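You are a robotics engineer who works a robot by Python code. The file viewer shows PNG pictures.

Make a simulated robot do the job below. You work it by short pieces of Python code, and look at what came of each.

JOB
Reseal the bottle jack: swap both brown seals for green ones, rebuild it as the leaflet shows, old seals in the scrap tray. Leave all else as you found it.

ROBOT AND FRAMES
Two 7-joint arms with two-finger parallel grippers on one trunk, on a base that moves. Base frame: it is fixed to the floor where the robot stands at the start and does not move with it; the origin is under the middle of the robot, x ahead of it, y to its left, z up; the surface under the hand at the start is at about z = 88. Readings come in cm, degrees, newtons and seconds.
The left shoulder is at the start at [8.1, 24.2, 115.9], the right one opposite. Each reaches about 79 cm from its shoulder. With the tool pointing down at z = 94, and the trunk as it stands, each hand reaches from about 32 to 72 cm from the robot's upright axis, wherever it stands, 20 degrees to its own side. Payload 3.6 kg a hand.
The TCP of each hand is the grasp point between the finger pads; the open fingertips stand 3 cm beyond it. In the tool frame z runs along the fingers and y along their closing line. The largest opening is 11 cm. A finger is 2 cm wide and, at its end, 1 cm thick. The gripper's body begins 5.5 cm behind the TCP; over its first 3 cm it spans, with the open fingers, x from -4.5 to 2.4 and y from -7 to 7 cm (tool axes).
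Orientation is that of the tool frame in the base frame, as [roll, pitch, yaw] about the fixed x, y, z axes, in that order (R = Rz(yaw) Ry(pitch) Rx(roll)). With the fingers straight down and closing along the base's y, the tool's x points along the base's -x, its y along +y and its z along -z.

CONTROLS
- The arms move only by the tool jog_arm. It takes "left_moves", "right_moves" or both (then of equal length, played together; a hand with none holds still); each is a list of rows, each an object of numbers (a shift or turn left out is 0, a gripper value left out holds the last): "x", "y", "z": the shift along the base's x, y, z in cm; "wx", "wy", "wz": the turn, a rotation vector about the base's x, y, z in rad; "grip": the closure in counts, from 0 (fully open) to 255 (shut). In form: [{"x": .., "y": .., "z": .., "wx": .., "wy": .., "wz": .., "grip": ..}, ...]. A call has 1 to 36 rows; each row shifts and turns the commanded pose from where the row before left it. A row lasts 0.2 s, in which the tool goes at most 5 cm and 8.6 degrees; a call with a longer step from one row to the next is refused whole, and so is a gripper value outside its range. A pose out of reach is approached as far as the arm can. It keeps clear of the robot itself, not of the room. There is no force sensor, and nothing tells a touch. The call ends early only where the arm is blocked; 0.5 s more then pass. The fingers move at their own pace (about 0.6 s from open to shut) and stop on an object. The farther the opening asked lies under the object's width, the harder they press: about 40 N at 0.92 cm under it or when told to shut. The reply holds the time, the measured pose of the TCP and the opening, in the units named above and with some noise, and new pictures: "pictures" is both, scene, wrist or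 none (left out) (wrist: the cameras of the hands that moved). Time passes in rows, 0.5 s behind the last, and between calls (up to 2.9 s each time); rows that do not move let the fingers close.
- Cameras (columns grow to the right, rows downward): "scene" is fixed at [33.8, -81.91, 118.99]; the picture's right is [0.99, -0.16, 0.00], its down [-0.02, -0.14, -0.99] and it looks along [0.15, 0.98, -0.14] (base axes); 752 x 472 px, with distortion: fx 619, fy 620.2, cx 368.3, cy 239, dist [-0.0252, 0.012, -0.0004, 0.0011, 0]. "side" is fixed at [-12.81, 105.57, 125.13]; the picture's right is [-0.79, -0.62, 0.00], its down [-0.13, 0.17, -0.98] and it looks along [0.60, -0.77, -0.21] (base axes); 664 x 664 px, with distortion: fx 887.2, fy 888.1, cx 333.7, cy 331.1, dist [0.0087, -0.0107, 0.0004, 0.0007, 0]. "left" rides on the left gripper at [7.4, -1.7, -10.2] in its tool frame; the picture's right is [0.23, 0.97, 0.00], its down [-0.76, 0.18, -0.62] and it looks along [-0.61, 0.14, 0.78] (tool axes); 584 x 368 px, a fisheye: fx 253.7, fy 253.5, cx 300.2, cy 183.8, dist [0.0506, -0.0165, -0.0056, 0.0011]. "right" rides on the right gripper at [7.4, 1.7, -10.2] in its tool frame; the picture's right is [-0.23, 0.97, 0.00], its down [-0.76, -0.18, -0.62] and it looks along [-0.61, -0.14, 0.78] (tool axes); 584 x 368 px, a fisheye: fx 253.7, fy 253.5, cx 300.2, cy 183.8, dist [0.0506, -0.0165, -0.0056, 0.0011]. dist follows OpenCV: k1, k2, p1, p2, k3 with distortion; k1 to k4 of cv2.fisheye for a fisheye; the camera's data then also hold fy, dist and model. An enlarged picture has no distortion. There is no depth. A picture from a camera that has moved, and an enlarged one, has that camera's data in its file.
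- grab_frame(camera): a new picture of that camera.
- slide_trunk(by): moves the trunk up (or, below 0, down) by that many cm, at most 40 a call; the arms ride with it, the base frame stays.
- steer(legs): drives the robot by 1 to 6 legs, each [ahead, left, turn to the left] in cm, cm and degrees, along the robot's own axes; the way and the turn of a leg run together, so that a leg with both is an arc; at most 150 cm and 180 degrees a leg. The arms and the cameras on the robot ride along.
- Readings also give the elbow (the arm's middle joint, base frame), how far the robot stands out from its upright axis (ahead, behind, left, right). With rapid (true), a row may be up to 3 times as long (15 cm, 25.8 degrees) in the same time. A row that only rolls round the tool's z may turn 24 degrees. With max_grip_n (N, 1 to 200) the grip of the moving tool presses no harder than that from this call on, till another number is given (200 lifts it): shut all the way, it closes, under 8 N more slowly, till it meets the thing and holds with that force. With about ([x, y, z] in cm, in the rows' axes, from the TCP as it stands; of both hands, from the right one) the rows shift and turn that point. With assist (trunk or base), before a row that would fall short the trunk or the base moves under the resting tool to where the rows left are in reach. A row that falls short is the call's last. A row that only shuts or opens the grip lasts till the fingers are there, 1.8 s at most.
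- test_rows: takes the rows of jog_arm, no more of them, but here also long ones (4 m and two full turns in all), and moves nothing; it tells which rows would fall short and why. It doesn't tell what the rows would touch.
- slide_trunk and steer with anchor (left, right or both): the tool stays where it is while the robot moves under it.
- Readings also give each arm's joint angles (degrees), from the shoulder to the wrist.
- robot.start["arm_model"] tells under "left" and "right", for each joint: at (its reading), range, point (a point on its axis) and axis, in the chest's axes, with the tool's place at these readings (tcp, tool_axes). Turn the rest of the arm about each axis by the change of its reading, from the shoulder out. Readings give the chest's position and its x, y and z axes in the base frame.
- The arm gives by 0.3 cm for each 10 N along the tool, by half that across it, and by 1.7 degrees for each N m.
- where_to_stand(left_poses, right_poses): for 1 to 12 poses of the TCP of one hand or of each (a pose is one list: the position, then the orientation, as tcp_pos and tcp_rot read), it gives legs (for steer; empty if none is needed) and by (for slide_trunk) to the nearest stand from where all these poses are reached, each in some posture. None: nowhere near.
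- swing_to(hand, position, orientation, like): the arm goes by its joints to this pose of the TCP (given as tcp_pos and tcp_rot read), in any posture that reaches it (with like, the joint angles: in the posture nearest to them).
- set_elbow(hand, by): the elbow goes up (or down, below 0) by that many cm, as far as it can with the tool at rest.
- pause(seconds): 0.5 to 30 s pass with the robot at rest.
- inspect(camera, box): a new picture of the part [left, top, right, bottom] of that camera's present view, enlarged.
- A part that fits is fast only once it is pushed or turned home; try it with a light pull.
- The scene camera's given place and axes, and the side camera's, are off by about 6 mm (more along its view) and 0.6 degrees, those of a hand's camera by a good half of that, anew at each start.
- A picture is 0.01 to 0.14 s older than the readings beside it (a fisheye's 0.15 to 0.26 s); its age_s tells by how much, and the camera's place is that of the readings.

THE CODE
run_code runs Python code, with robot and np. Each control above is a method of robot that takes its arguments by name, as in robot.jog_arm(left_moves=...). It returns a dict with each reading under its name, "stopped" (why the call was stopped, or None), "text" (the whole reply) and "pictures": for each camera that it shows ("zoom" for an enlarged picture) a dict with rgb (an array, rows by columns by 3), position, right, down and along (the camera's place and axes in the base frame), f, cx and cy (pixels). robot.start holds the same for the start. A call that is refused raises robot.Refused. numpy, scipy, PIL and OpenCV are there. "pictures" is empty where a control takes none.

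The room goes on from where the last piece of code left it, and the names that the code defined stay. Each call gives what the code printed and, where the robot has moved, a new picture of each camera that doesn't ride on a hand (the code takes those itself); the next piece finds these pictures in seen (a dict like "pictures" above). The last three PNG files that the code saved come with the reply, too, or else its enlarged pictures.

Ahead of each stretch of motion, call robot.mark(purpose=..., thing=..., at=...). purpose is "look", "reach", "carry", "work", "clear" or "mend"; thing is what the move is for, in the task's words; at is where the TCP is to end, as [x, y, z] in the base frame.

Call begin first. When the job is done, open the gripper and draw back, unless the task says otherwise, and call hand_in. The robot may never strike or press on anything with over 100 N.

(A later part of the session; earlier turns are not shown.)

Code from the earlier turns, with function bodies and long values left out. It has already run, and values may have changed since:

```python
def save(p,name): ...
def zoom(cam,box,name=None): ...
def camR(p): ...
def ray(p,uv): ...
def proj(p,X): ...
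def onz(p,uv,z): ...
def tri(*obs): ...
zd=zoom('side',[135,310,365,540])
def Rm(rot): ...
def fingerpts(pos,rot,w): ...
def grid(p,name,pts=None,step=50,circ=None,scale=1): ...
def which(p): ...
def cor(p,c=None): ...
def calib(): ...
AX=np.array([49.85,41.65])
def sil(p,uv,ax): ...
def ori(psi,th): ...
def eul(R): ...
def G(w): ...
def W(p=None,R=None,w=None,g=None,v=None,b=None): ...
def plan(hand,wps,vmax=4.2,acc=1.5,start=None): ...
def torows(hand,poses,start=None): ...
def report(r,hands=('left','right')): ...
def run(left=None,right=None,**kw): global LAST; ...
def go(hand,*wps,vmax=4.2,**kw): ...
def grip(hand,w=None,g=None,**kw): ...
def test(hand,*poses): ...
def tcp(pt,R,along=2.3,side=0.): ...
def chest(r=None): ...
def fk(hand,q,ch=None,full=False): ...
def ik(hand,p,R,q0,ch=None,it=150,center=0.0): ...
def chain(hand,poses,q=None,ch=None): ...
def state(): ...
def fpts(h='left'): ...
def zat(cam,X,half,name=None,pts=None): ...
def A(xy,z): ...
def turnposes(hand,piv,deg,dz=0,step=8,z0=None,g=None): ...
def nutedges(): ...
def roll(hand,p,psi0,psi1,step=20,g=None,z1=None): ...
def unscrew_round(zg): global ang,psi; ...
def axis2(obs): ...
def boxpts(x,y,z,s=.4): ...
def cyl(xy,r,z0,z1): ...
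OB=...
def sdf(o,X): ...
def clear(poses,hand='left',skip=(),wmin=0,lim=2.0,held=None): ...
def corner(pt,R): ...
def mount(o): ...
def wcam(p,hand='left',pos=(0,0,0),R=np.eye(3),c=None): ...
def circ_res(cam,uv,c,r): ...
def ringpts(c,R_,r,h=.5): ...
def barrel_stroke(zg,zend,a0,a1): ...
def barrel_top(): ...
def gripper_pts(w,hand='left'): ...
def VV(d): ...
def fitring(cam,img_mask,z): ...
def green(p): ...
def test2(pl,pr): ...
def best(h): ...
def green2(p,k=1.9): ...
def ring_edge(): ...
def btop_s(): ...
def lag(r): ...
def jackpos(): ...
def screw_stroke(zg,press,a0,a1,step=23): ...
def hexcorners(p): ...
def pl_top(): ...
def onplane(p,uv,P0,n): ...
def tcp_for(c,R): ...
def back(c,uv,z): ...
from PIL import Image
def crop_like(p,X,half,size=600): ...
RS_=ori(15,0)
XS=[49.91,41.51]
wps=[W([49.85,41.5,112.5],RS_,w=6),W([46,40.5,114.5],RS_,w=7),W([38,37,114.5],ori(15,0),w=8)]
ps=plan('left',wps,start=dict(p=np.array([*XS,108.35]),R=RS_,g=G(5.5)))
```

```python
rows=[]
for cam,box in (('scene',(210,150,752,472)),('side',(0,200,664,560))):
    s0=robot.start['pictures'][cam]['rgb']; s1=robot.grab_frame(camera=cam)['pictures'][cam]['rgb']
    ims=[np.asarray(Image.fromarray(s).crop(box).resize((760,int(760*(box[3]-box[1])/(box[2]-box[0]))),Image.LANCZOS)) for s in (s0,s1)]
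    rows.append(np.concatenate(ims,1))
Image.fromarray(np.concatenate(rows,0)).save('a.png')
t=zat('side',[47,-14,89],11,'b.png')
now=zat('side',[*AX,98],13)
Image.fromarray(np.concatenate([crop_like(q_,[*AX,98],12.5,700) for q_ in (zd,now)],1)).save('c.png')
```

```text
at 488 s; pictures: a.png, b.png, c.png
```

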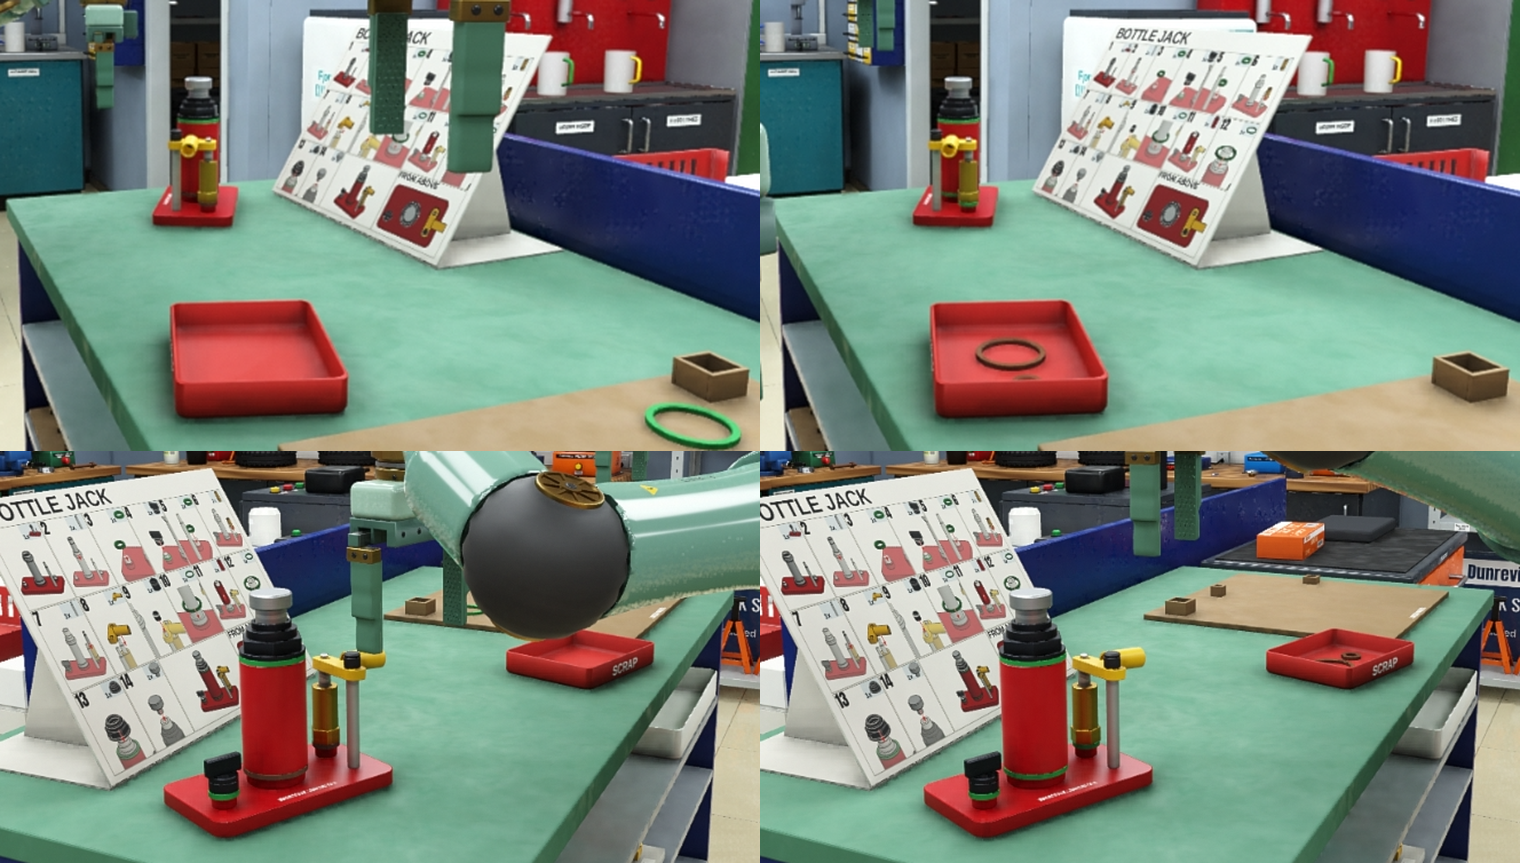

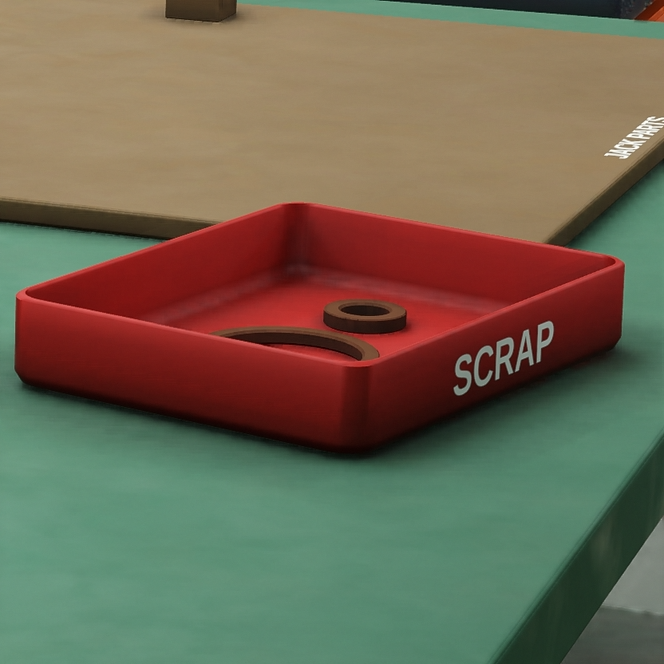

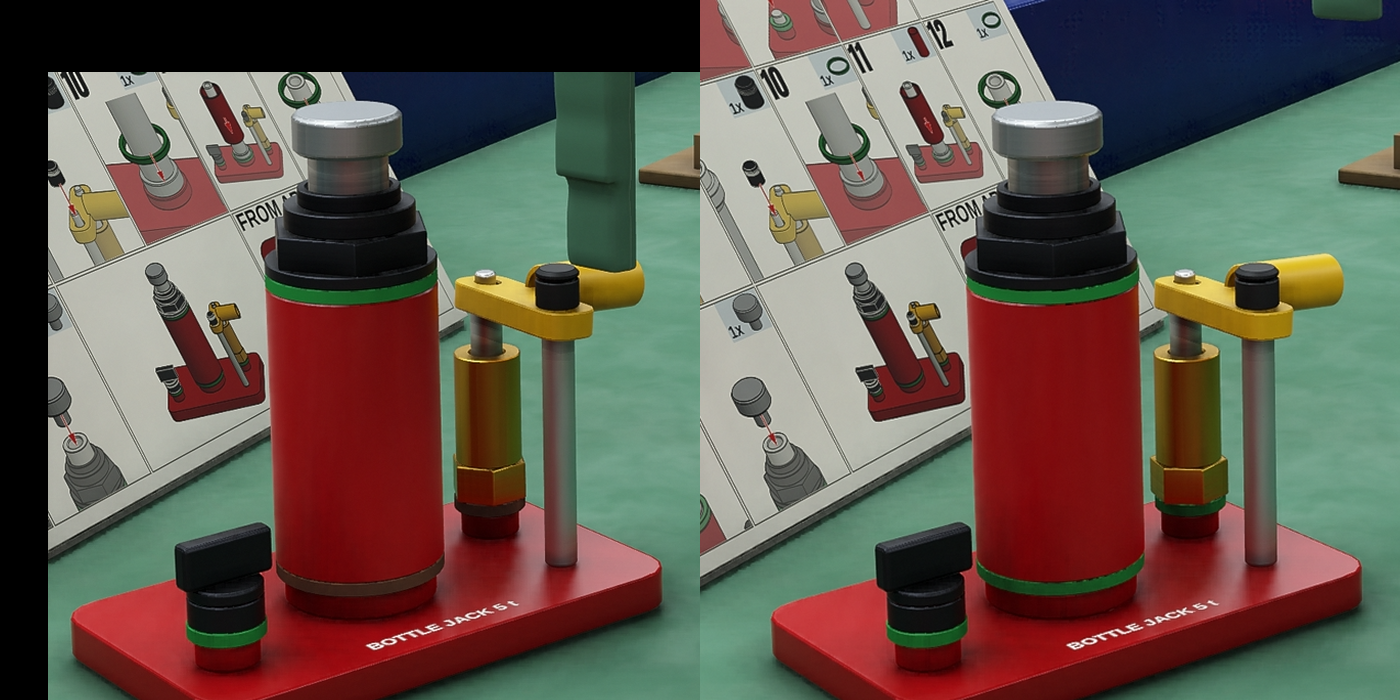

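Request:
hand_in()

```text
Handed in.
```

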